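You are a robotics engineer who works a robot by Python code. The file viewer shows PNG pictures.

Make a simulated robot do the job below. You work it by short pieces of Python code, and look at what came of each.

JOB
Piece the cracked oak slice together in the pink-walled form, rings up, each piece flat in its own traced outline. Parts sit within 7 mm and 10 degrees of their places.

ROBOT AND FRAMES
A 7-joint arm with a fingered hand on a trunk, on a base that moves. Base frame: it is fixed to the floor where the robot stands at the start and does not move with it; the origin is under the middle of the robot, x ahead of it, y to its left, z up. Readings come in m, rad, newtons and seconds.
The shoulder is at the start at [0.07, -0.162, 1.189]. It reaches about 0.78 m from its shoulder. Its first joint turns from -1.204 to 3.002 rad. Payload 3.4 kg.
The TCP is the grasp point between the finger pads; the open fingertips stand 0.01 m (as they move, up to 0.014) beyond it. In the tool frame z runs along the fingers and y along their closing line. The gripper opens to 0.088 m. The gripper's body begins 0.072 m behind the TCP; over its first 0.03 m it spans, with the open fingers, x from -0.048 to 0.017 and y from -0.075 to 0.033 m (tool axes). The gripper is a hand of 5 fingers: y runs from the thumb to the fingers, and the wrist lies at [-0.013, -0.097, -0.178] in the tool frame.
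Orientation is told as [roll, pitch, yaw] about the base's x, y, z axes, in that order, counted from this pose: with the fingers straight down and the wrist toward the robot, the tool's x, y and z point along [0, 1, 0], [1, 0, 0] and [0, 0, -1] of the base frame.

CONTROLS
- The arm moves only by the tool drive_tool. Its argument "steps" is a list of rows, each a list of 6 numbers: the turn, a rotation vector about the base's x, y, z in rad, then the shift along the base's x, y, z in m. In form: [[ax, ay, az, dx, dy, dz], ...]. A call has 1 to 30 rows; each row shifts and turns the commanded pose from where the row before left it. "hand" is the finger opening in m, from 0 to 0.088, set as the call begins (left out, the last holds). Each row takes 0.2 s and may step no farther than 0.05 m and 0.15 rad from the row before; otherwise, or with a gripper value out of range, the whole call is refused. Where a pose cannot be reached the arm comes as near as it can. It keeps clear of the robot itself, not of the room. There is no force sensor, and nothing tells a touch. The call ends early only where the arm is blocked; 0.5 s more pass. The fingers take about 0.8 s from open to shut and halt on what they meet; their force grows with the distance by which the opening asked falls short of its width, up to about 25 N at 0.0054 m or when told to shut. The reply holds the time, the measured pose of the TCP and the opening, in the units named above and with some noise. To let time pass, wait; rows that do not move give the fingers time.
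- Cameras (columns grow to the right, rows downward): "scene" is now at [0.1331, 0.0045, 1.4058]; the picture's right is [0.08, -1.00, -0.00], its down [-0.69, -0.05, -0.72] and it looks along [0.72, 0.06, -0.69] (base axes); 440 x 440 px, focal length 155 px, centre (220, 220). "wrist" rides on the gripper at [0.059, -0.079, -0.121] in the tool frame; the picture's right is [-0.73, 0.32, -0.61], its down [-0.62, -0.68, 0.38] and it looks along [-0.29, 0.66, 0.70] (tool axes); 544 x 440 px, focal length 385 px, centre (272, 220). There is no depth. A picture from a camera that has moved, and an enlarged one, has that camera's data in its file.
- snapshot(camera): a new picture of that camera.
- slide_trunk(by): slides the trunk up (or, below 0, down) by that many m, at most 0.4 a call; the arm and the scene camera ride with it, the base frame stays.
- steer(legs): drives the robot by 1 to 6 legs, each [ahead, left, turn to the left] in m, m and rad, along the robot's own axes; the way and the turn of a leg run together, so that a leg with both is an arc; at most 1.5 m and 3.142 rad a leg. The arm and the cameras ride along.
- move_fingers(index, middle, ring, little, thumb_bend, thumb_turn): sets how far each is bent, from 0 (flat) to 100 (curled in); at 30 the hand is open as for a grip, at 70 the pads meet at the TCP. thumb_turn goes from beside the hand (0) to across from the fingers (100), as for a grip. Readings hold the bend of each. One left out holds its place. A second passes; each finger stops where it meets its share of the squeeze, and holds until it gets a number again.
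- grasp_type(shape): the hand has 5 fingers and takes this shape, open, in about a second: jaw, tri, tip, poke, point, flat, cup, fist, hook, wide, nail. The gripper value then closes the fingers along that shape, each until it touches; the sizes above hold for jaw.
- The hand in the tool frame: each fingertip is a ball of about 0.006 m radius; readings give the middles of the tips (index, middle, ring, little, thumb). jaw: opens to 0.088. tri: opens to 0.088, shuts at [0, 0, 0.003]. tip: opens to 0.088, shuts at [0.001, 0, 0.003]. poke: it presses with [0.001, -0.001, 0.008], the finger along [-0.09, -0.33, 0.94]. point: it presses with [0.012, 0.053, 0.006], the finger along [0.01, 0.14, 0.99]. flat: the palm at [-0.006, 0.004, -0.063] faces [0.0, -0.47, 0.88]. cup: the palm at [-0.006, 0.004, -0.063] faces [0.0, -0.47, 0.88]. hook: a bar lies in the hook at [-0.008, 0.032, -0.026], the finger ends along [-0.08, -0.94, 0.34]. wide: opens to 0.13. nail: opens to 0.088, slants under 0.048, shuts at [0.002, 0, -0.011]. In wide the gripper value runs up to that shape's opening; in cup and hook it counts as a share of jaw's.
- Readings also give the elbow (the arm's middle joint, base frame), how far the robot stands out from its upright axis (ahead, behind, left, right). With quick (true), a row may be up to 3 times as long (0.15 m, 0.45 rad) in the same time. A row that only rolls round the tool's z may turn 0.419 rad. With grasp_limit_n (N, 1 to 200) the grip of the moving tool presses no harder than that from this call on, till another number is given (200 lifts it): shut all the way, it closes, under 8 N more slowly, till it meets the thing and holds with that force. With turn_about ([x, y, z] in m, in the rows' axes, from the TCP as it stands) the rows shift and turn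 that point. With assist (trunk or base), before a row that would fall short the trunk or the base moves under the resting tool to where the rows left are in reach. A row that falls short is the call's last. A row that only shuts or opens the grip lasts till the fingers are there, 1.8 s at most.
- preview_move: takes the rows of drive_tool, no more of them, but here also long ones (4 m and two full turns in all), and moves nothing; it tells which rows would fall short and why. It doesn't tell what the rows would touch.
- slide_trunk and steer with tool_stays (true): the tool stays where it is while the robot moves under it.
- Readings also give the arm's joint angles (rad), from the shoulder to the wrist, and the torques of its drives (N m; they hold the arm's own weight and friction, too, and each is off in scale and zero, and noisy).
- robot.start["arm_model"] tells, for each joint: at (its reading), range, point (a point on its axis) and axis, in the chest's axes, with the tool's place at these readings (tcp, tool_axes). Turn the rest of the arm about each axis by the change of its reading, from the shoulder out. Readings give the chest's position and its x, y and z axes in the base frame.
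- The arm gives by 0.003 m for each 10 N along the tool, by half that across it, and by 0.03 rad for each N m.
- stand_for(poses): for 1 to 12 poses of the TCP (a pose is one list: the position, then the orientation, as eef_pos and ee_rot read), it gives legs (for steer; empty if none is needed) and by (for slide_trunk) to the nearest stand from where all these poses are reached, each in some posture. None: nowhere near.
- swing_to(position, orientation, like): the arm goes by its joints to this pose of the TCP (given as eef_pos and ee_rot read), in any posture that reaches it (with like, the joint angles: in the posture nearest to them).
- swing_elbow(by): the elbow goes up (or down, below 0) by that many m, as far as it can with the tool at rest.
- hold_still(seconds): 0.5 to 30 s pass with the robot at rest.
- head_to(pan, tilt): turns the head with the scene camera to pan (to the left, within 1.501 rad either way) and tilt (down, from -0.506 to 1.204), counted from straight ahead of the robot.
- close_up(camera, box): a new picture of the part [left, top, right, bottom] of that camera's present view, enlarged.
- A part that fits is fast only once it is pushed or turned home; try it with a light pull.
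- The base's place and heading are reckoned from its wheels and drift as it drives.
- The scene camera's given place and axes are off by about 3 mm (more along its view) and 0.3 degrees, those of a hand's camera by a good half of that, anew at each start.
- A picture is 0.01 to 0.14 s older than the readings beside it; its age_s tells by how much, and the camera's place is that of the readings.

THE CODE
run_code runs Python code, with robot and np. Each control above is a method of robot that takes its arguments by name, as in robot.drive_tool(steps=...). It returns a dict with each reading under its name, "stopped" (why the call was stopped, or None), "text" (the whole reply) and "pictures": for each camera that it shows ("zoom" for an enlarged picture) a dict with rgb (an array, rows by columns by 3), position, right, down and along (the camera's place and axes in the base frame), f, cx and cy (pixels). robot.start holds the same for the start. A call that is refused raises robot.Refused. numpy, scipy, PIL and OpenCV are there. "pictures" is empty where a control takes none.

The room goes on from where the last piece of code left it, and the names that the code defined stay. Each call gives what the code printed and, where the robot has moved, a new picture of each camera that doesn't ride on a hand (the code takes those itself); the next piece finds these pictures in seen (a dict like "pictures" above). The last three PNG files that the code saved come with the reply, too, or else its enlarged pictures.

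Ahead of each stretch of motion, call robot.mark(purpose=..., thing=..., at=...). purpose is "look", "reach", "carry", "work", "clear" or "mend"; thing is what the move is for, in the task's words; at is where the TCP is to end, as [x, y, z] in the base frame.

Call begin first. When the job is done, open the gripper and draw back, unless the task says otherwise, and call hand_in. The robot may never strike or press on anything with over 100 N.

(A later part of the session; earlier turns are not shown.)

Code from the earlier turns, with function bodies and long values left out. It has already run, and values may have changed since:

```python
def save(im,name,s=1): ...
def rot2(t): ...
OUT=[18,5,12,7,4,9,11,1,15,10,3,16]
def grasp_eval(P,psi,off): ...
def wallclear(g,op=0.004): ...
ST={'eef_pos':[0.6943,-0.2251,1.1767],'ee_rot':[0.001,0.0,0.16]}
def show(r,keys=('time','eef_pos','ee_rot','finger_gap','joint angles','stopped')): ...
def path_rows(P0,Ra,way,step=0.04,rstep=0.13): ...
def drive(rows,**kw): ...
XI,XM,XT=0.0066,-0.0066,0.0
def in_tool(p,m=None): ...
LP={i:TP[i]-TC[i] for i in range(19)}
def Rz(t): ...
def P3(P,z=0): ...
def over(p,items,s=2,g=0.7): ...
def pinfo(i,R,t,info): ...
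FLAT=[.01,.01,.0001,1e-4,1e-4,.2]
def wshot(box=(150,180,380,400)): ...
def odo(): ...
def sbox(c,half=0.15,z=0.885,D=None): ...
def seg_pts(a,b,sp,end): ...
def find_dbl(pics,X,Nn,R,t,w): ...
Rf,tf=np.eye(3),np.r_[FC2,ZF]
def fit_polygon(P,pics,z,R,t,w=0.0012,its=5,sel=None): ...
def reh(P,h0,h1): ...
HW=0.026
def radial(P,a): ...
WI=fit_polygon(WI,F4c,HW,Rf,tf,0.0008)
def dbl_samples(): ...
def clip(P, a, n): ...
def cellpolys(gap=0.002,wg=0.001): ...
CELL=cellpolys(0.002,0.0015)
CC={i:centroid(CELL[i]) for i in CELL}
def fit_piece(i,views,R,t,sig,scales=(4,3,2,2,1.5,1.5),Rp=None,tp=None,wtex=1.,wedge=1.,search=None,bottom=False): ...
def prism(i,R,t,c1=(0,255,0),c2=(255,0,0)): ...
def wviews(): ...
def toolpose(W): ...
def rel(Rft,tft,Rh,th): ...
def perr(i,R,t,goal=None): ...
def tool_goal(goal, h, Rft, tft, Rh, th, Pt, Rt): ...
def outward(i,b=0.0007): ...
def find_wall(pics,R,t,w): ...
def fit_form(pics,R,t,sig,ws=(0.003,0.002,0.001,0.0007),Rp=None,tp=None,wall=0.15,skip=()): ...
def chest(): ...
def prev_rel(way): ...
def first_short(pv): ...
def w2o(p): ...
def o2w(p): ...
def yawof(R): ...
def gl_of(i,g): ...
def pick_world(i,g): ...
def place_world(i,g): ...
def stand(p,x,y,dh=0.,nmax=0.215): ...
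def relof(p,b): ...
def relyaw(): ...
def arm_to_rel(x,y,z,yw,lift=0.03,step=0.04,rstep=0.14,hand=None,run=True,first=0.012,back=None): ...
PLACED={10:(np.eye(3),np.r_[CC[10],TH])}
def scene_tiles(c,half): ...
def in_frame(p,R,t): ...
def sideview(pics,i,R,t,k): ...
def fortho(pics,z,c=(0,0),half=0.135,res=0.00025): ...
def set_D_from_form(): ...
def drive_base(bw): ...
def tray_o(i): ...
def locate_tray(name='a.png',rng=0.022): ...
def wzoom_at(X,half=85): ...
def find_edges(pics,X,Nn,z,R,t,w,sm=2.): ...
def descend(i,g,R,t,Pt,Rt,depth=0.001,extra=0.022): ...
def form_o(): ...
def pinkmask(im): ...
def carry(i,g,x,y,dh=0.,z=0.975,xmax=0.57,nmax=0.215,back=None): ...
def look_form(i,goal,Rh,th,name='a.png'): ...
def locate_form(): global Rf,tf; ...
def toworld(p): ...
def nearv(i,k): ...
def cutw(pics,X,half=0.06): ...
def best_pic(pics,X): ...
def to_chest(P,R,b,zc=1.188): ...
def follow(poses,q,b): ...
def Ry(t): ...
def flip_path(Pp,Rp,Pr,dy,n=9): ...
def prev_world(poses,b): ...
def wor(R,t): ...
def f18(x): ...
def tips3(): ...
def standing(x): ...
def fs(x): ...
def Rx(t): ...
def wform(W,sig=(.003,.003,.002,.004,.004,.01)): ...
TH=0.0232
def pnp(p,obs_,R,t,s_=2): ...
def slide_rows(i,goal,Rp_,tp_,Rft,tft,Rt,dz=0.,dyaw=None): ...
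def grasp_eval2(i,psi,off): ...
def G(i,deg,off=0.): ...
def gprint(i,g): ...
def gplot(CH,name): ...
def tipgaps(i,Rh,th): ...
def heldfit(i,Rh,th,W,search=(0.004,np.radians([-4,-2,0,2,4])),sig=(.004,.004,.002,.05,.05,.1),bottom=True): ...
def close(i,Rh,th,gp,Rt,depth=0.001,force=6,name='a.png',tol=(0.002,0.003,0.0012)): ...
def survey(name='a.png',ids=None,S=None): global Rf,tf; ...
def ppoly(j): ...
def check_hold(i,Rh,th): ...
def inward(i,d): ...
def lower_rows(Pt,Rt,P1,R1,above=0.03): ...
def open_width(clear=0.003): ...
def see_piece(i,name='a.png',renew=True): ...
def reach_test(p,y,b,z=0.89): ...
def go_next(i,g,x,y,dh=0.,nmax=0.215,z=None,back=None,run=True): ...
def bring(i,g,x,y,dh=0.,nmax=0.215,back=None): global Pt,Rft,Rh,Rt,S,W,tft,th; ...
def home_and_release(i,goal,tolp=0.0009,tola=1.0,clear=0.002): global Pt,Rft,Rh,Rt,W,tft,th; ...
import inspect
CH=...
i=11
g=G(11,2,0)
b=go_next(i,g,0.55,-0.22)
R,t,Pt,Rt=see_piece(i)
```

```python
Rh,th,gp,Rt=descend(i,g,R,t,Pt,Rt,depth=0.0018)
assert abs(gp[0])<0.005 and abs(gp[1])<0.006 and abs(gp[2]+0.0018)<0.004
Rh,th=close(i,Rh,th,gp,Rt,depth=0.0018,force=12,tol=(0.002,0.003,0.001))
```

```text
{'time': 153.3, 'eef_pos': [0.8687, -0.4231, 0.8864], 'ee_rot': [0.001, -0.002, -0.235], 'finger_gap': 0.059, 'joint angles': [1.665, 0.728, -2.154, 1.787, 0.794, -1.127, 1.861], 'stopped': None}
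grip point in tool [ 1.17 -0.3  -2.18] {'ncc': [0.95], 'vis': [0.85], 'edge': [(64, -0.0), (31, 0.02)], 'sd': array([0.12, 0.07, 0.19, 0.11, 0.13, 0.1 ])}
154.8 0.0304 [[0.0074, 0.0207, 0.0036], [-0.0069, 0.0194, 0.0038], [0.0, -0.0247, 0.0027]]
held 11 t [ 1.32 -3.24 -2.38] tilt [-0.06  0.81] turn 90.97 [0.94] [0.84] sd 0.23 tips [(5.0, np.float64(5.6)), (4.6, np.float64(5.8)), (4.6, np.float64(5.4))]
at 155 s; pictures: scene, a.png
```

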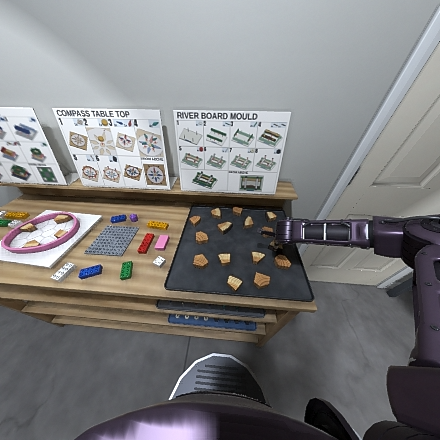

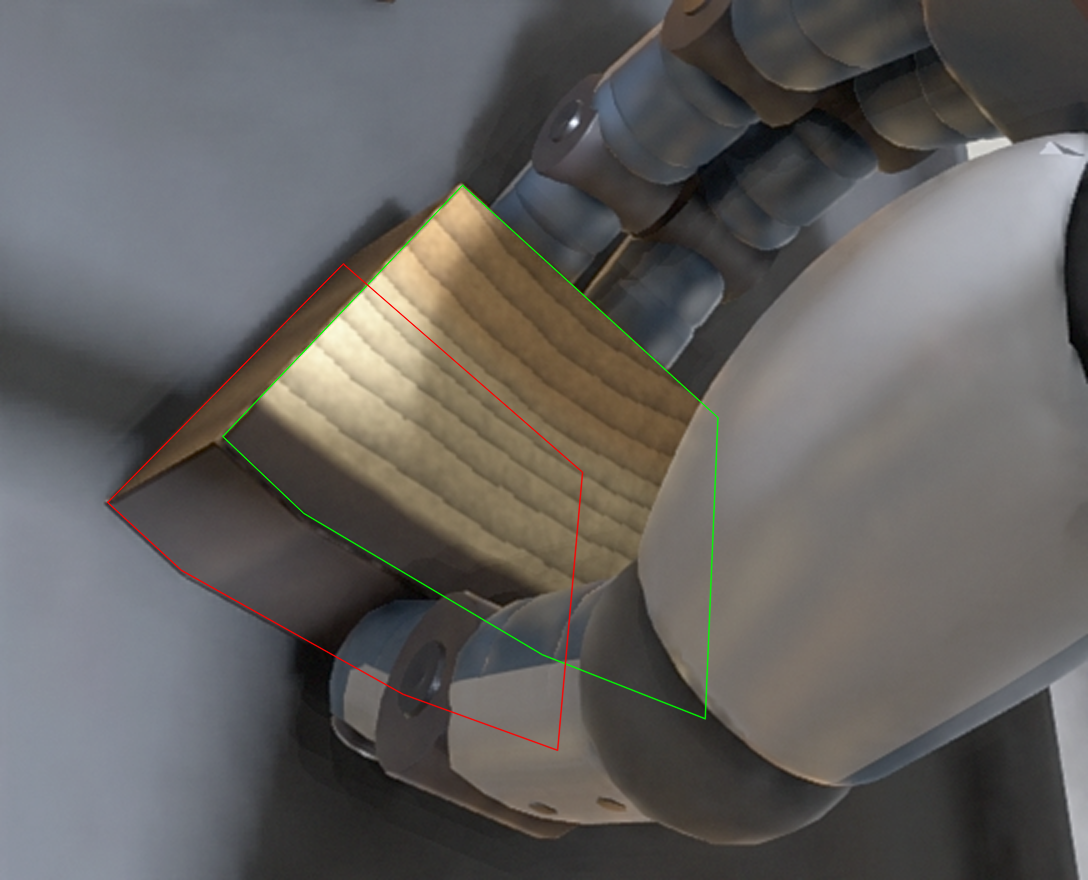

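```python
bring(i,g,0.48,-0.06)
goal=outward(i,0.0003)
W,Rh,th,Rft,tft,Pt,Rt=look_form(i,goal,Rh,th)
```

```text
place rel [ 0.48 -0.06] -7
{'time': 157.2, 'eef_pos': [0.7695, -0.3003, 0.9686], 'ee_rot': [0.0, -0.005, 0.091], 'finger_gap': 0.0289, 'joint angles': [1.892, 0.503, -2.126, 2.129, 0.927, -1.253, 1.944], 'stopped': None}
held 11 t [ 1.44 -3.09 -2.26] tilt [-0.47  0.18] turn 90.18 [0.91] [0.85] sd 0.28 tips [(3.6, np.float64(5.3)), (2.7, np.float64(4.9)), (4.8, np.float64(5.0))]
  shifted 0.2 mm 1.1 deg 0.0289 [[0.0073, 0.0194, 0.0031], [-0.0074, 0.0177, 0.0028], [0.0, -0.0247, 0.0027]]
leg [-0.022  0.894  0.   ] landed off [-0.016  0.019  0.028] None t 161.9
form: shift [-2.6  2.1 -0. ] 0.53 {'lines': (267, 0.07), 'wall': (329, 0.11), 'bad': 198}
base n,v [0.177 0.535] heading 1.1
held 11 t [ 1.53 -3.2  -2.38] tilt [-0.43  0.29] turn 90.38 [0.97] [0.8] sd 0.25 tips [(3.7, np.float64(5.4)), (2.8, np.float64(5.0)), (4.7, np.float64(5.2))]
  shifted 0.2 mm 0.2 deg 0.0286 [[0.0073, 0.0194, 0.0031], [-0.0074, 0.0177, 0.0028], [0.0, -0.0247, 0.0027]]
held 11 t [ 1.5  -3.14 -2.29] tilt [-0.45  0.22] turn 90.39 [0.97] [0.8] sd 0.23 tips [(3.7, np.float64(5.4)), (2.7, np.float64(4.9)), (4.7, np.float64(5.1))]
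form [1.27 1.04 0.14] [0.02 0.02 0.07] {'lines': (319, 0.04), 'wall': (369, 0.09), 'bad': 199, 'sd': array([0.07, 0.02, 0.08, 0.03, 0.03, 0.02])}
piece 11 bottom off (mm) [-15.91  34.13] height 67.1 tilt [0.35 0.09] turn 2.48
at 162 s; pictures: scene, a.png
```

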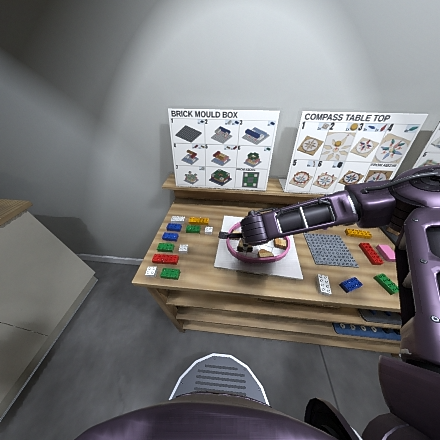

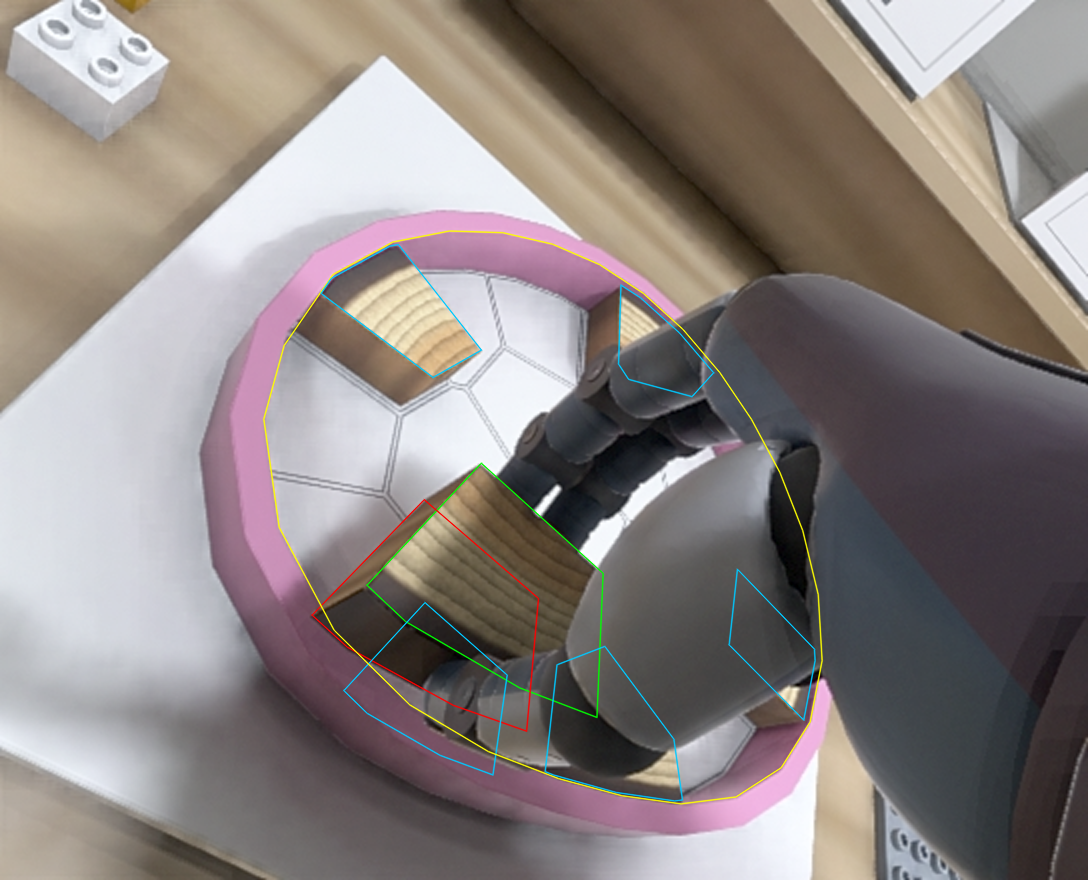

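```python
from scipy.optimize import minimize
def sdist(P,X):
    # signed distance of points X to polygon P (positive outside)
    A=P; B=np.roll(P,-1,0); e=B-A; d=X[:,None]-A[None]; u=np.clip((d*e).sum(-1)/(e*e).sum(-1),0,1); dist=np.linalg.norm(d-u[...,None]*e,axis=-1).min(1)
    cr=((A[None,:,1]>X[:,None,1])!=(B[None,:,1]>X[:,None,1]))&(X[:,None,0]<A[None,:,0]+(X[:,None,1]-A[None,:,1])*e[None,:,0]/(e[None,:,1]+1e-15))
    return np.where(cr.sum(1)%2==1,-dist,dist)
def dense(P,s=0.0015):
    return np.vstack([a+(b-a)*np.linspace(0,1,int(np.linalg.norm(b-a)/s)+2)[:-1,None] for a,b in zip(P,np.roll(P,-1,0))])
def nbrs(i): return [j for j in CELL if j!=i and min(sdist(CELL[j],CELL[i]).min(),sdist(CELL[i],CELL[j]).min())<0.006]
NB={j:nbrs(j) for j in CELL}
def gaps(i,q,future=False,X=None):
    Q=(LP[i]@rot2(q[2]).T+q[:2]) if X is None else X; out={}
    for j in NB[i]:
        if j in PLACED: Pj=ppoly(j)
        elif future: Pj=CELL[j]
        else: continue
        out[j]=min(sdist(Pj,Q).min(),sdist(Q,Pj).min())
    if i in OUT: out['wall']=min((-sdist(WI,Q)).min(),sdist(Q,WI).min())
    return out
def gstr(d): return {k:round(float(v)*1e3,1) for k,v in d.items()}
def hole_goal(i,pref=None,wp=0.15):
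    pref=np.r_[CC[i],0] if pref is None else np.array(pref)
    def f(u):
        q=pref+u*[1e-3,1e-3,0.02]; gs=np.array(list(gaps(i,q).values()))*1e3
        return (np.maximum(0,1.8-gs)**2).sum()+wp*(u**2).sum()
    u=minimize(f,np.zeros(3),method='Nelder-Mead',options=dict(initial_simplex=np.vstack([np.zeros(3),0.5*np.eye(3)]),xatol=0.02,fatol=1e-4)).x
    q=pref+u*[1e-3,1e-3,0.02]; print('goal off',np.round((q[:2]-CC[i])*1e3,2),round(np.degrees(q[2]),2),gstr(gaps(i,q))); return q
def release_height(i,goal,Rh,th,r=0.0062,margin=0.001,sweep=0.007):
    # lowest height of the piece's bottom at which no fingertip meets the wall or a laid piece
    hs=[]
    for k,X_ in enumerate(tips3()):
        q=Rh.T@(np.array(X_)-th); yd=Rh.T@np.array([0,1. if k<2 else -1.,0]); pts=np.array([q[:2]+s*yd[:2] for s in np.linspace(0,sweep,5)])@rot2(goal[2]).T+goal[:2]
        need=r
        for P,top,sg in [(ppoly(j),TH,1) for j in PLACED]+[(WI,HW,-1)]:
            d=max(0,(sg*sdist(P,pts)).min()-0.0008)
            if d<r+0.001: need=max(need,top+np.sqrt(max(0,r*r-d*d)))
        hs.append(need+margin-(TH+q[2]))
    return max(0.0004,max(hs))
def hover(i,goal,h=0.030):
    global W,Rh,th,Rft,tft,Pt,Rt
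    P1,R1=tool_goal(goal,h,Rft,tft,Rh,th,Pt,Rt); dz=Pt[2]-P1[2]
    way=[(P1+[0,0,min(0.012,max(0,dz)*0.4)],R1),(P1,R1)]
    rows=path_rows(Pt,Rt,way,step=0.025); pv=robot.preview_move(steps=rows)
    if 'every row is in reach' not in pv['text']: print(pv['text']); raise RuntimeError('short')
    show(drive(rows)); W,Rh,th,Rft,tft,Pt,Rt=look_form(i,goal,Rh,th); return nowgaps(i)
def nowgaps(i):
    Rp_,tp_=rel(Rft,tft,Rh,th); X=(P3(LP[i],-TH)@Rp_.T+tp_); gs=gaps(i,None,X=X[:,:2]); print('  gaps',gstr(gs),'lowest corner',round(X[:,2].min()*1e3,1)); return gs
print(NB)
goal=hole_goal(i,outward(i,0.0003)); print('release height',release_height(i,goal,Rh,th))
hover(i,goal)
```

```text
{0: [2, 4, 5, 6, 7, 12, 17], 1: [8, 11, 13, 15], 2: [0, 4, 6, 9, 13], 3: [8, 10, 14, 16], 4: [0, 2, 7, 9], 5: [0, 12, 17, 18], 6: [0, 2, 8, 13, 14, 17], 7: [0, 4, 12], 8: [1, 3, 6, 10, 13, 14, 15], 9: [2, 4, 11, 13], 10: [3, 8, 15], 11: [1, 9, 13], 12: [0, 5, 7], 13: [1, 2, 6, 8, 9, 11], 14: [3, 6, 8, 16, 17, 18], 15: [1, 8, 10], 16: [3, 14, 18], 17: [0, 5, 6, 14, 18], 18: [5, 14, 16, 17]}
goal off [0.22 0.  ] 0.01 {9: 2.1, 'wall': 1.7}
release height 0.0150630961627214
{'time': 163.0, 'eef_pos': [0.5529, 0.5647, 0.9293], 'ee_rot': [-0.008, -0.002, 0.073], 'finger_gap': 0.0284, 'joint angles': [1.806, 0.585, -2.18, 2.087, 0.81, -1.211, 1.934], 'stopped': None}
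held 11 t [ 2.02 -3.55 -2.76] tilt [-0.92  0.6 ] turn 91.78 [0.97] [0.79] sd 0.26 tips [(4.0, np.float64(5.7)), (3.4, np.float64(5.2)), (4.5, np.float64(5.7))]
form [-0.35 -0.28 -0.53] [-0.09  0.03 -0.03] {'lines': (549, 0.03), 'wall': (338, 0.08), 'bad': 216, 'sd': array([0.05, 0.01, 0.05, 0.02, 0.02, 0.01])}
piece 11 bottom off (mm) [ 0.42 -1.17] height 30.38 tilt [0.56 0.51] turn -1.24
  gaps {9: 0.8, 'wall': 1.3} lowest corner 30.0
at 163 s; pictures: scene, a.png
```

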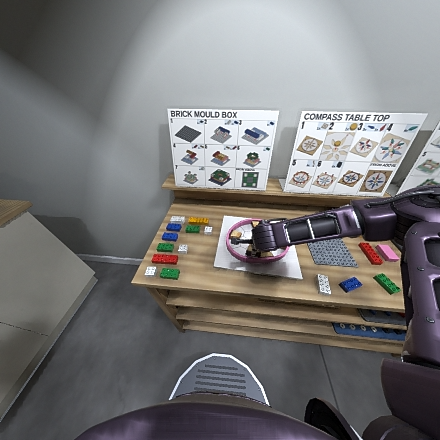

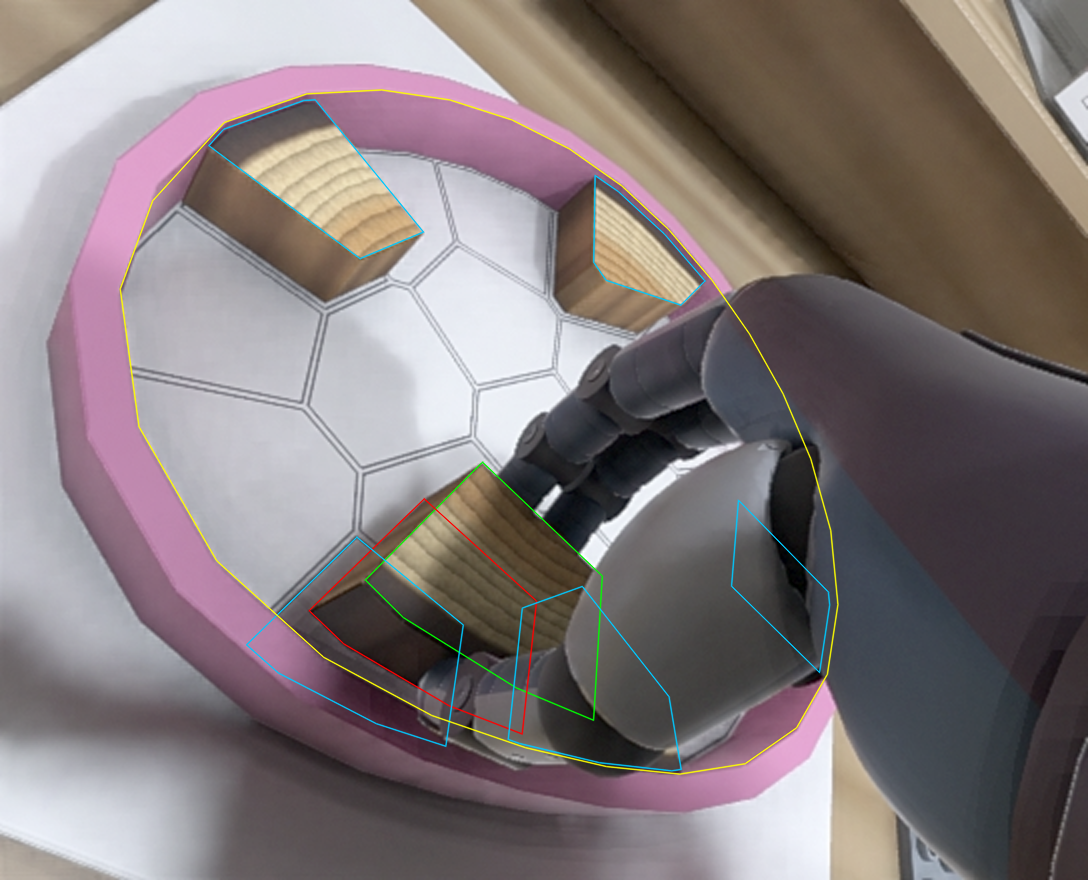

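```python
def sink(i,goal,h=None,gain=1.0):
    global W,Rh,th,Rft,tft,Pt,Rt
    Rp_,tp_=rel(Rft,tft,Rh,th); bot=tp_-TH*Rp_[:,2]; h=release_height(i,goal,Rh,th) if h is None else h
    row=slide_rows(i,goal,Rp_,tp_,Rft,tft,Rt,dz=0.); d=bot[2]-h; d0=max(0,min(d,bot[2]-0.028)); row[5]=-float(d0); d-=d0
    n=max(1,int(np.ceil(d/0.005))); rows=[row]+([[0,0,0,0,0,float(-d/n)]]*n if d>0.0004 else [])
    show(drive(rows)); W,Rh,th,Rft,tft,Pt,Rt=look_form(i,goal,Rh,th); print('  release height',round(h*1e3,1)); return nowgaps(i)
sink(i,goal)
```

```text
{'time': 164.1, 'eef_pos': [0.552, 0.5688, 0.9156], 'ee_rot': [-0.004, -0.001, 0.091], 'finger_gap': 0.028, 'joint angles': [1.782, 0.569, -2.204, 2.07, 0.771, -1.185, 1.95], 'stopped': None}
held 11 t [ 1.48 -3.49 -2.36] tilt [-1.04  0.33] turn 91.05 [0.97] [0.8] sd 0.25 tips [(3.9, np.float64(5.4)), (3.5, np.float64(6.0)), (5.0, np.float64(5.3))]
form [-0.02  0.67  0.61] [-0.01 -0.01  0.06] {'lines': (509, 0.03), 'wall': (318, 0.09), 'bad': 186, 'sd': array([0.06, 0.01, 0.06, 0.02, 0.02, 0.01])}
piece 11 bottom off (mm) [0.06 0.19] height 15.43 tilt [0.77 0.35] turn 0.46
  release height 15.7
  gaps {9: 2.1, 'wall': 1.6} lowest corner 15.1
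at 164 s; pictures: scene, a.png
```

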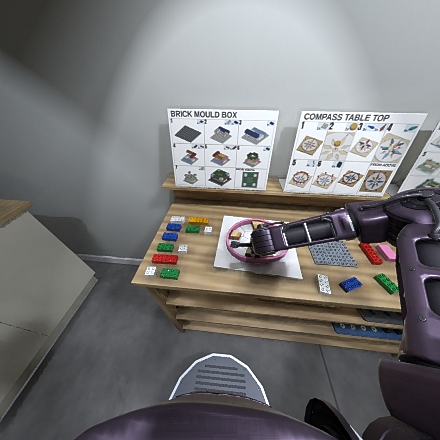

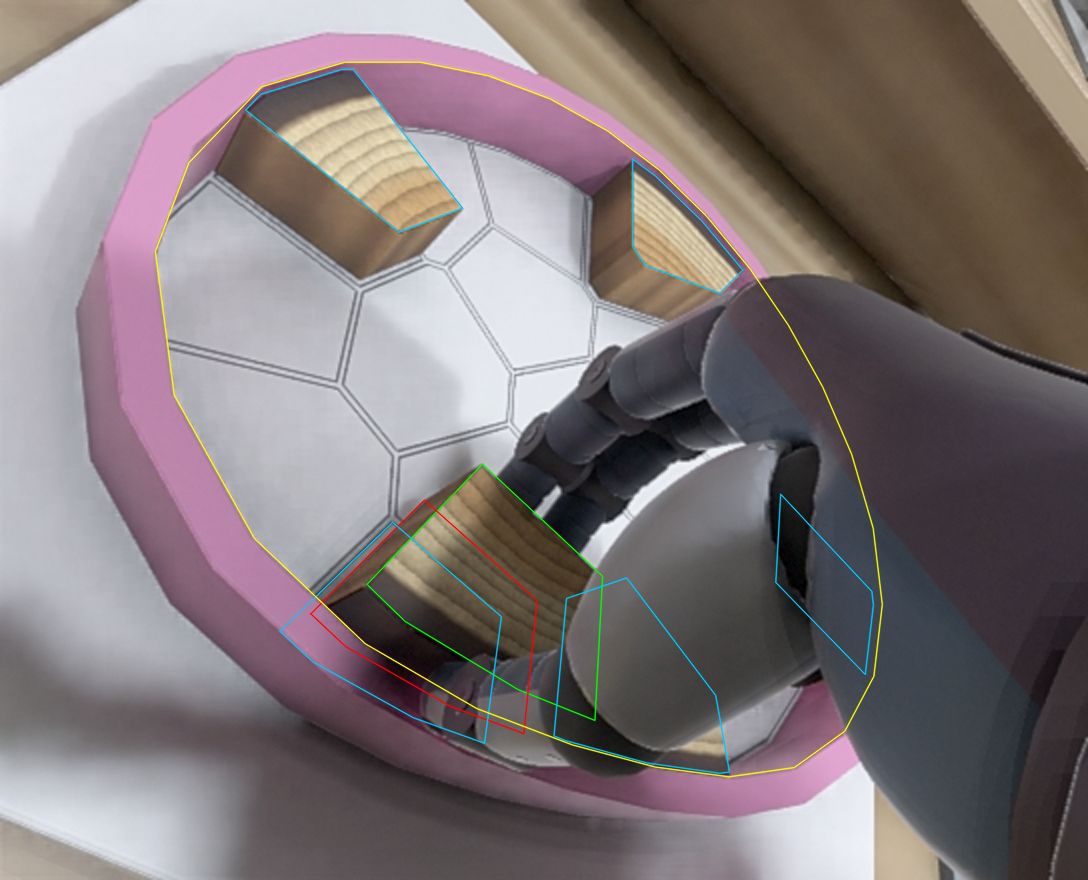

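```python
def settle_fit(i,q,name='a.png'):
    W=wviews(); Pt,Rt=toolpose(W); v=[in_tool(p) for p in W]
    Rf_,tf_,info=fit_form(v,Rt.T@Rf,Rt.T@(tf-Pt),[.005,.005,.0015,.003,.003,.01]); vf=[in_frame(p,Rf_,tf_) for p in v]
    R,t,inf=fit_piece(i,[[vf[0],vf[-1]]],Rz(q[2]),np.r_[q[:2],TH],[.004,.004,.002,.05,.05,.1],search=(0.006,np.radians([-6,-3,0,3,6])))
    print('settled',inf['ncc'],inf['vis']); perr(i,R,t)
    save(over(vf[0],prism(i,R,t)+[(P3(CELL[i],TH),(0,200,255)),(P3(WI,HW),(255,255,0))]),name)
    return R,t,inf
def let_go(i,clear=0.003):
    Rp_,tp_=rel(Rft,tft,Rh,th); q=np.r_[tp_[:2],yawof(Rp_)]
    robot.mark(purpose='clear',thing='oak piece %d'%i,at=[*map(float,Pt+[0,0,0.04])])
    r=drive([[0]*6],hand=open_width(clear)); print(r['time'],r['finger_gap'],tips3())
    R,t,inf=settle_fit(i,q); PLACED[i]=(Rz(yawof(R)),np.r_[t[:2],TH])
    return bool(inf['ncc']) and inf['ncc'][0]>0.7 and abs(t[2]-TH)<0.0015 and R[2,2]>np.cos(np.radians(2.5))
print(let_go(i))
```

```text
165.5 0.0458 [[0.0083, 0.0282, 0.0028], [-0.0066, 0.0284, 0.0035], [0.0001, -0.0301, 0.0024]]
settled [0.98] [0.92]
piece 11 bottom off (mm) [0.64 1.63] height -0.43 tilt [ 0.16 -0.33] turn -1.63
True
at 165 s; pictures: scene, a.png
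```

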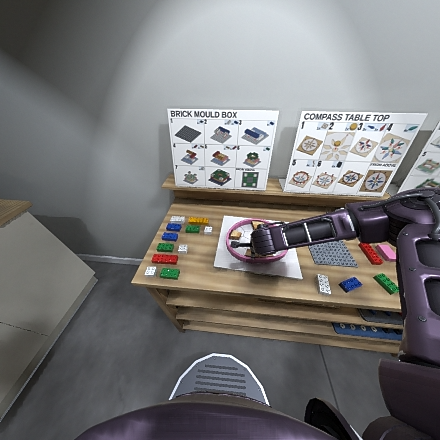

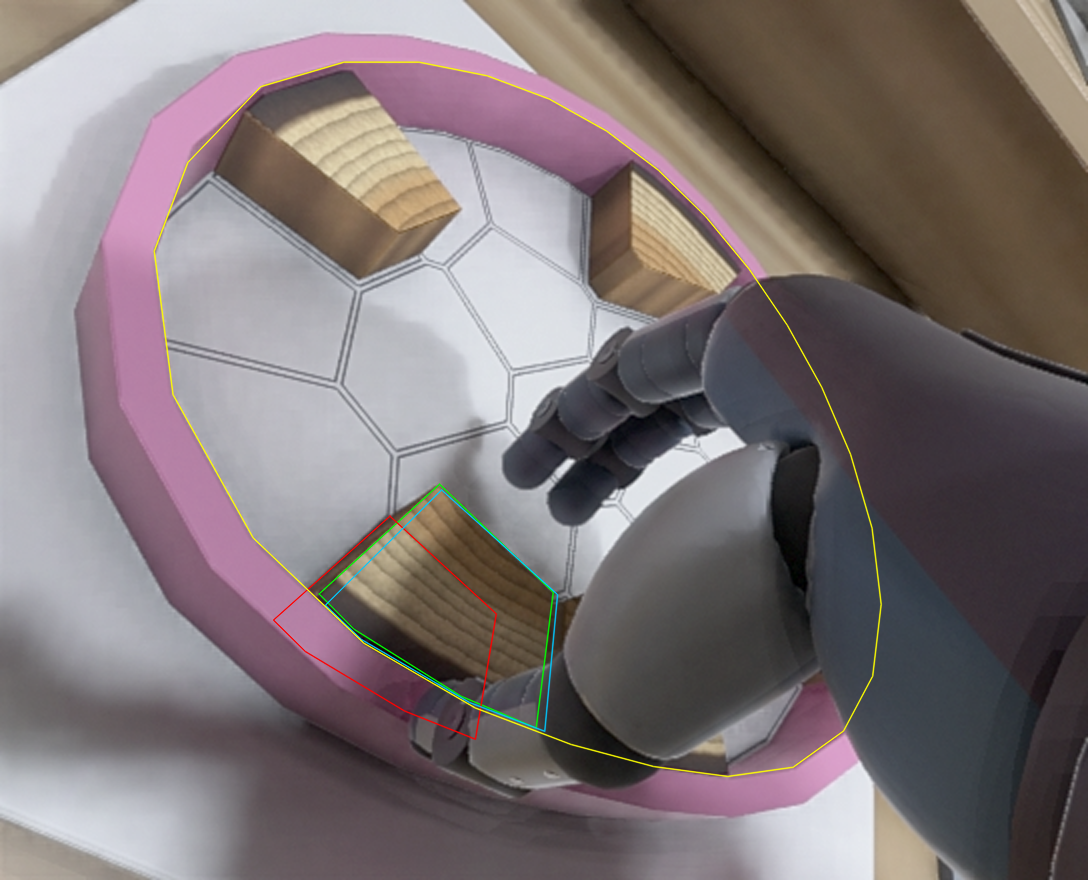

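```python
i=12; g=G(12,-62,0)
b=go_next(i,g,0.51,-0.22)
S=survey('b.png')
set_D_from_form(); drive_base(b); S=locate_tray(); R,t,Pt,Rt=see_piece(i); print(np.round(t-Pt,3), relof(t[:2],odo()))
```

```text
pick rel [ 0.51 -0.22] -13
{'time': 167.6, 'eef_pos': [0.5859, 0.4335, 0.9882], 'ee_rot': [-0.006, -0.002, 0.023], 'finger_gap': 0.0456, 'joint angles': [2.011, 1.047, -2.199, 2.145, 0.934, -1.127, 1.506], 'stopped': None}
form (775, 0.05) (608, 0.09)
10 off   1.0   1.2 turn   0.2  moved  0.0 -0.1 [0.99] [0.95] 
18 off   1.8  -0.7 turn   0.3  moved  0.0 -0.1 [0.95] [1.0] 
 9 off  -0.2  -0.6 turn   0.0  moved  0.1 -0.2 [0.97] [0.9] 
 7 off  -0.1  -1.0 turn   0.7  moved -0.0 -0.1 [0.97] [0.96] 
11 off   0.3   2.0 turn  -1.7  moved -0.2  0.4 [0.98] [0.99] 
leg [ 0.002 -0.813 -0.019] landed off [ 0.007 -0.006  0.022] None t 172.3
tray: seen [0, 1, 2, 3, 4, 5, 8, 12, 13, 14, 15, 16, 17] resid [0.1 0.1 0.2 0.1 0.  0.  0.1 0.  0.  0.1 0.1 0.1 0. ] drift change [-4.4 -0.7] 0.28
base n,v [ 0.196 -0.284] heading 1.0
seen 12 [ 0.1 -0.6  0. ] [0.95] [0.88]
  edges [-0.16  0.07  0.36] [(66, -0.0), (33, 0.06)]
  texture renewed
[ 0.013  0.012 -0.1  ] [ 0.5001 -0.2255]
at 172 s; pictures: scene, b.png, a.png
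```

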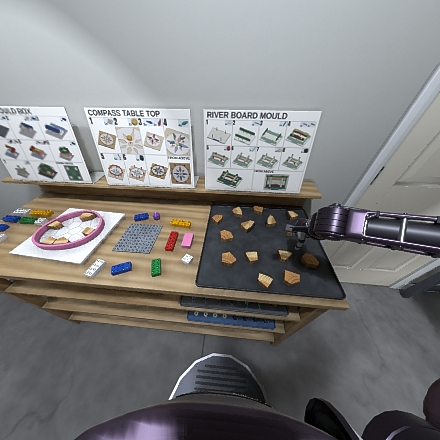

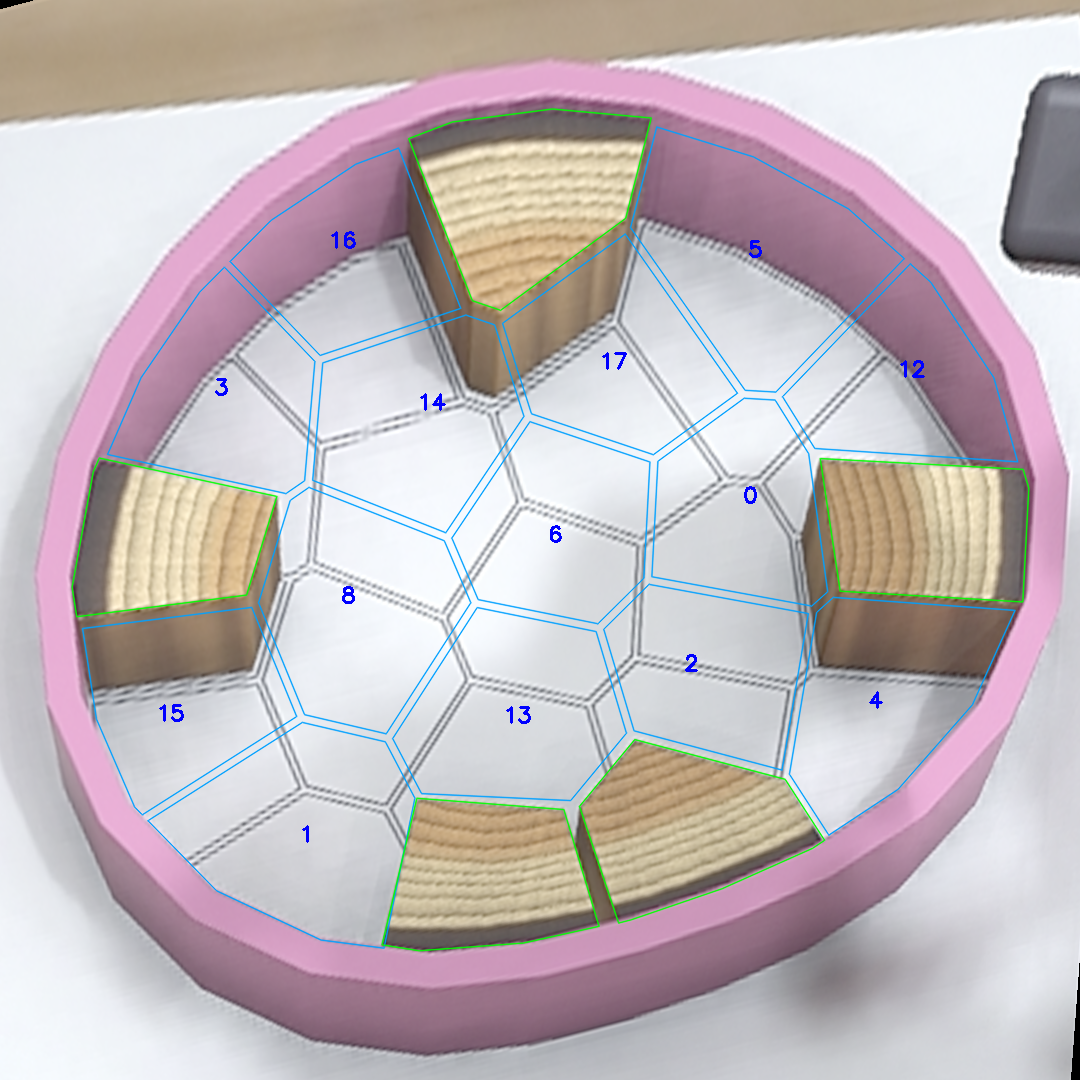

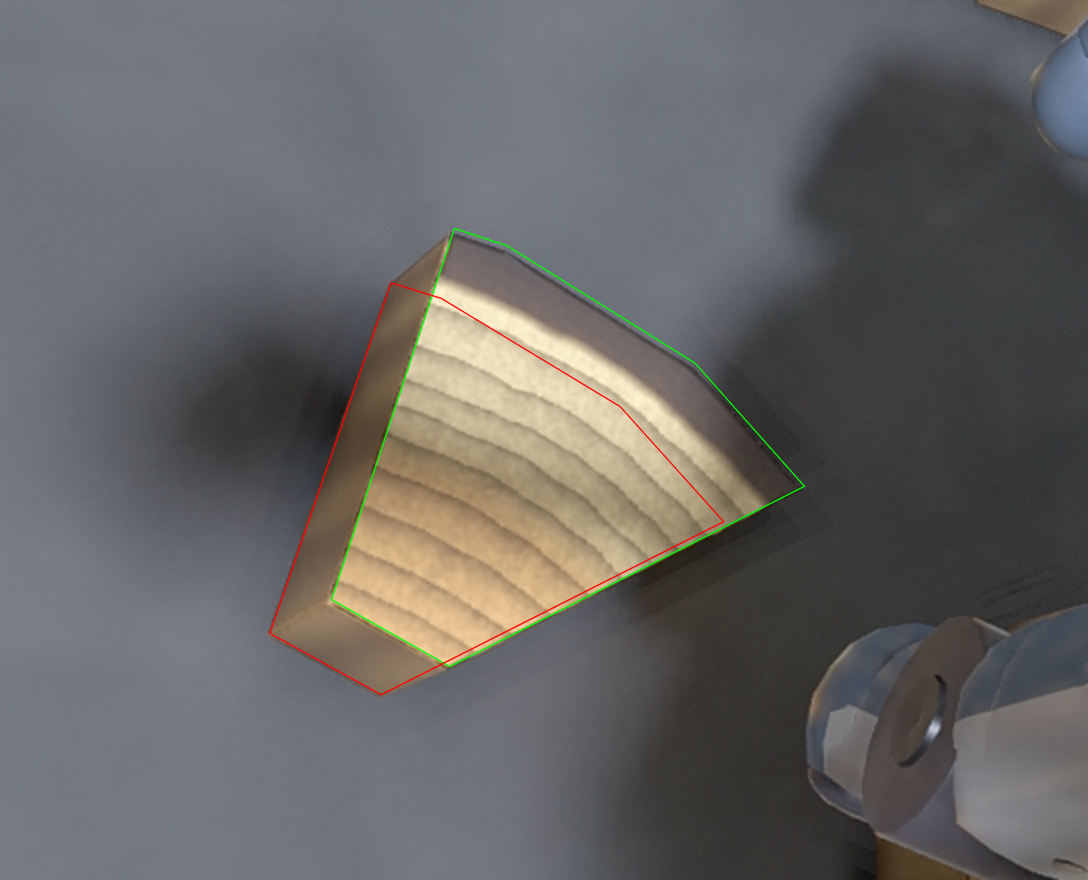

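```python
def grab(i,g,depth=0.0018,extra=0.022,tolx=0.002):
    global Rh,th,gp,Rt
    Rh,th,gp,Rt=descend(i,g,R,t,Pt,Rt,depth=depth,extra=extra)
    assert abs(gp[0])<0.005 and abs(gp[1])<0.006 and abs(gp[2]+depth)<0.004
    Rh,th=close(i,Rh,th,gp,Rt,depth=depth,force=12,tol=(tolx,0.003,0.001))
grab(i,g)
```

```text
{'time': 173.9, 'eef_pos': [0.7905, -0.3504, 0.8873], 'ee_rot': [-0.001, -0.007, 0.004], 'finger_gap': 0.0698, 'joint angles': [1.674, 0.948, -2.161, 2.012, 0.649, -1.056, 1.702], 'stopped': None}
grip point in tool [-1.64  0.12 -0.79] {'ncc': [0.95], 'vis': [0.85], 'edge': [(50, 0.02), (38, 0.02)], 'sd': array([0.02, 0.12, 0.16, 0.1 , 0.14, 0.11])}
corrected [-0.  0.  1.]
176.0 0.0428 [[0.0069, 0.0249, 0.0034], [-0.0066, 0.0259, 0.0033], [-0.0003, -0.0302, 0.0026]]
held 12 t [-2.31  3.37 -1.08] tilt [ 0.13 -0.76] turn 28.77 [0.91] [0.82] sd 0.25 tips [(2.5, np.float64(4.7)), (2.4, np.float64(4.7)), (6.0, np.float64(3.2))]
at 176 s; pictures: scene, a.png
```

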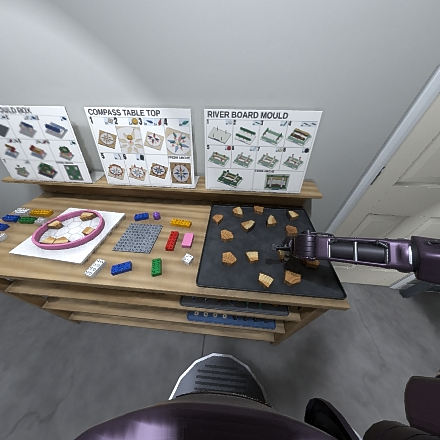

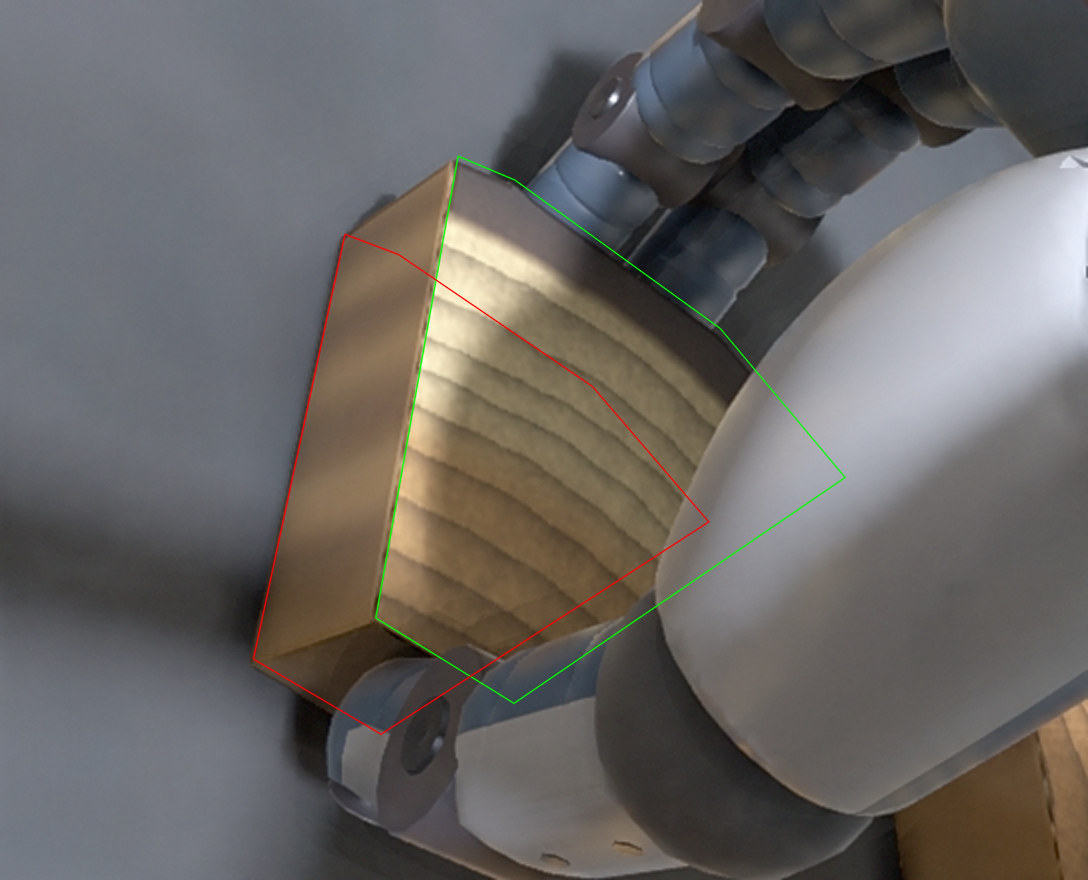

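```python
bring(i,g,0.56,-0.12)
goal=hole_goal(i,outward(i,0.0005)+[-0.0005,0,0])
W,Rh,th,Rft,tft,Pt,Rt=look_form(i,goal,Rh,th)
```

```text
place rel [ 0.56 -0.12] -71
{'time': 179.6, 'eef_pos': [0.8255, -0.2393, 0.9657], 'ee_rot': [0.002, 0.004, -1.001], 'finger_gap': 0.0406, 'joint angles': [1.934, 0.197, -2.349, 1.445, 1.583, -1.408, 2.386], 'stopped': None}
held 12 t [-2.14  2.76 -2.45] tilt [-0.05  0.67] turn 29.56 [0.98] [0.77] sd 0.17 tips [(3.1, np.float64(5.6)), (3.2, np.float64(5.5)), (4.5, np.float64(6.5))]
  shifted 1.5 mm 1.6 deg 0.0406 [[0.0069, 0.0249, 0.0034], [-0.0066, 0.0259, 0.0033], [0.0012, -0.0294, 0.0037]]
leg [ 0.019  0.737 -0.017] landed off [ 0.011 -0.023 -0.014] None t 183.4
form: shift [ 0.2 -2.1  0.1] 0.29 {'lines': (812, 0.04), 'wall': (552, 0.08), 'bad': 254}
base n,v [0.215 0.433] heading -1.1
held 12 t [-1.58  2.38 -2.84] tilt [0.66 0.95] turn 30.68 [0.95] [0.75] sd 0.31 tips [(3.4, np.float64(5.8)), (3.7, np.float64(5.8)), (4.2, np.float64(7.0))]
  shifted 0.8 mm 1.4 deg 0.0406 [[0.0069, 0.0249, 0.0034], [-0.0066, 0.0259, 0.0033], [0.0012, -0.0294, 0.0037]]
goal off [-0.08  0.19] 0.03 {7: 1.7, 'wall': 1.7}
held 12 t [-1.5   2.23 -3.06] tilt [0.81 1.24] turn 30.79 [0.93] [0.75] sd 0.38 tips [(3.5, np.float64(5.9)), (3.9, np.float64(5.9)), (4.0, np.float64(7.4))]
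form [ 0.48 -0.08 -0.92] [-0.03  0.05  0.09] {'lines': (89, 0.03), 'wall': (106, 0.06), 'bad': 0, 'sd': array([0.11, 0.09, 0.23, 0.16, 0.16, 0.08])}
piece 12 bottom off (mm) [  6.26 -31.16] height 66.81 tilt [0.82 1.35] turn -4.16
at 183 s; pictures: scene, a.png
```

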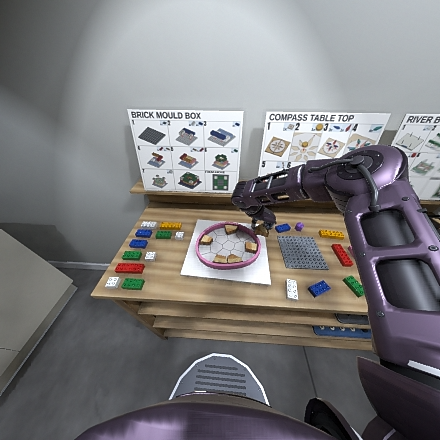

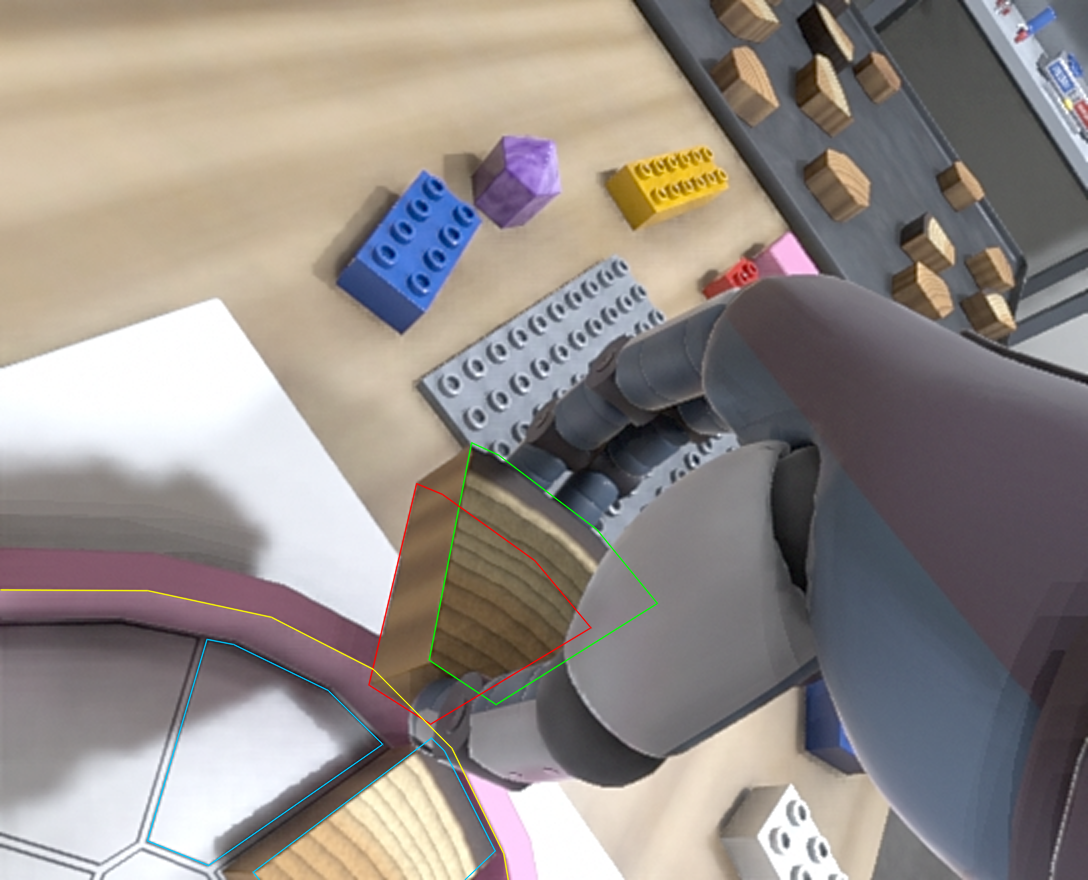

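```python
heldfit0=heldfit
def heldfit_t(i,Rh,th,W):
    R,t=heldfit0(i,Rh,th,W)
    if np.linalg.norm(t-th)<0.0016:
        R,t,info=fit_piece(i,[[in_tool(W[0]),in_tool(W[-1])]],R,t,(.0002,.0002,.0002,.006,.006,.02),scales=(2,1.5,1.5),Rp=Rh,tp=th,bottom=True)
        print('   tight',np.round(t*1e3,2),np.round(np.degrees([np.arctan2(R[0,2],-R[2,2]),np.arctan2(R[1,2],-R[2,2]),np.arctan2(R[1,0],R[0,0])]),2),info['ncc'])
    return R,t
def look_form(i,goal,Rh,th,name='a.png'):
    W=wviews(); Rh,th=heldfit_t(i,Rh,th,W); Pt,Rt=toolpose(W); v=[in_tool(p) for p in W]
    Rft,tft,info=fit_form(v,Rt.T@Rf,Rt.T@(tf-Pt),[.005,.005,.0015,.003,.003,.01]); pinfo('form',Rf.T@Rt@Rft,Rt@tft+Pt-tf,info)
    perr(i,*rel(Rft,tft,Rh,th),goal)
    it=prism(i,Rh,th)+[(P3(CELL[i])@Rft.T+tft,(0,200,255))]+[(P3(WI,HW)@Rft.T+tft,(255,255,0))]+[((P3(LP[j])@PLACED[j][0].T+PLACED[j][1])@Rft.T+tft,(0,200,255)) for j in PLACED]
    save(over(v[0],it),name); return W,Rh,th,Rft,tft,Pt,Rt
Rh,th,info=fit_piece(i,[[in_tool(W[0]),in_tool(W[-1])]],Rh,th,(.0001,.0001,.0001,.02,.02,.05),scales=(2,1.5,1.5),Rp=Rh,tp=np.array([-2.0,2.65,-2.55])*1e-3,bottom=True); print(th,info['ncc'])
hover(i,goal)
```

```text
[-0.0017  0.0026 -0.0025] [0.95]
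{'time': 185.0, 'eef_pos': [0.6751, 0.4742, 0.9284], 'ee_rot': [0.013, -0.005, -0.961], 'finger_gap': 0.04, 'joint angles': [1.843, 0.112, -2.342, 1.412, 1.517, -1.377, 2.435], 'stopped': None}
held 12 t [-1.71  2.64 -2.48] tilt [0.86 0.82] turn 29.36 [0.95] [0.76] sd 0.18 tips [(3.7, np.float64(6.0)), (3.3, np.float64(5.5)), (4.4, np.float64(6.6))]
   tight [-1.71  2.64 -2.48] [ 0.79  0.77 29.35] [0.95]
form [ 1.11  0.56 -0.87] [0.01 0.02 0.02] {'lines': (172, 0.03), 'wall': (85, 0.09), 'bad': 32, 'sd': array([0.05, 0.07, 0.22, 0.12, 0.14, 0.05])}
piece 12 bottom off (mm) [ 0.58 -0.57] height 29.03 tilt [0.35 0.24] turn 1.29
  gaps {7: 2.5, 'wall': 0.4} lowest corner 28.9
at 185 s; pictures: scene, a.png
```

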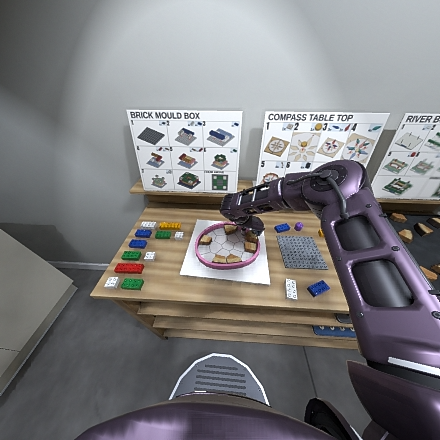

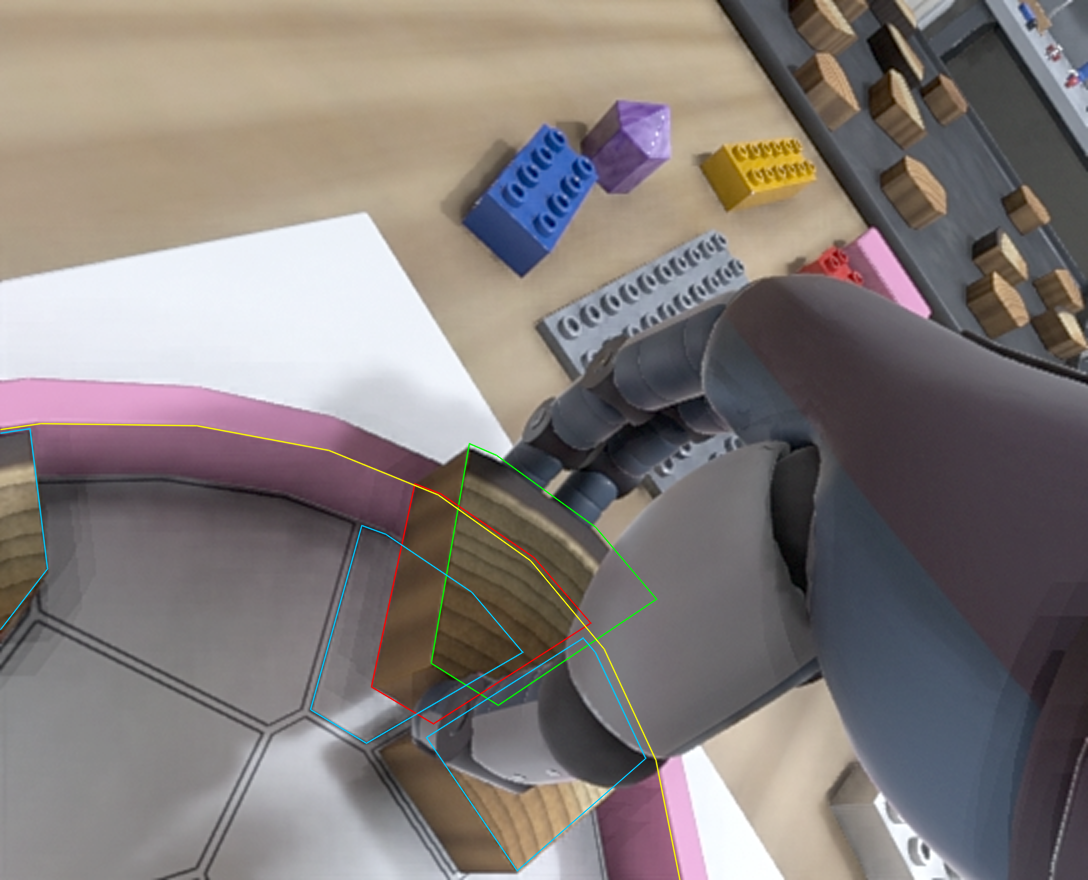

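```python
def sink_and_release(i,goal):
    gs=sink(i,goal); Rp_,tp_=rel(Rft,tft,Rh,th); bot=tp_-TH*Rp_[:,2]; h=release_height(i,goal,Rh,th)
    ok=min(gs.values(),default=1)>0.0001 and Rp_[2,2]>np.cos(np.radians(2.5)) and bot[2]<h+0.0018 and np.linalg.norm(bot[:2]-goal[:2])<0.0013
    if not ok: print('NOT RELEASED'); return False
    return let_go(i)
print(sink_and_release(i,goal))
```

```text
{'time': 186.1, 'eef_pos': [0.6734, 0.4737, 0.9148], 'ee_rot': [0.01, -0.008, -0.982], 'finger_gap': 0.04, 'joint angles': [1.81, 0.101, -2.347, 1.386, 1.511, -1.377, 2.456], 'stopped': None}
held 12 t [-1.87  2.66 -2.44] tilt [0.32 0.73] turn 29.29 [0.96] [0.75] sd 0.17 tips [(3.7, np.float64(6.1)), (3.3, np.float64(5.5)), (4.4, np.float64(6.5))]
   tight [-1.88  2.62 -2.5 ] [ 0.53  0.72 29.49] [0.96]
form [ 0.82 -0.33 -0.69] [-0.    0.01  0.08] {'lines': (161, 0.03), 'wall': (84, 0.07), 'bad': 42, 'sd': array([0.06, 0.08, 0.22, 0.12, 0.15, 0.05])}
piece 12 bottom off (mm) [-0.24 -0.68] height 15.94 tilt [0.21 0.08] turn -0.09
  release height 16.0
  gaps {7: 1.5, 'wall': 1.1} lowest corner 15.9
187.5 0.0551 [[0.0078, 0.0326, 0.0041], [-0.0078, 0.0337, 0.0029], [0.0003, -0.0346, 0.0036]]
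settled [0.93] [0.88]
piece 12 bottom off (mm) [-1.31 -1.72] height -0.09 tilt [-0.92 -0.12] turn 0.8
True
at 187 s; pictures: scene, a.png
```

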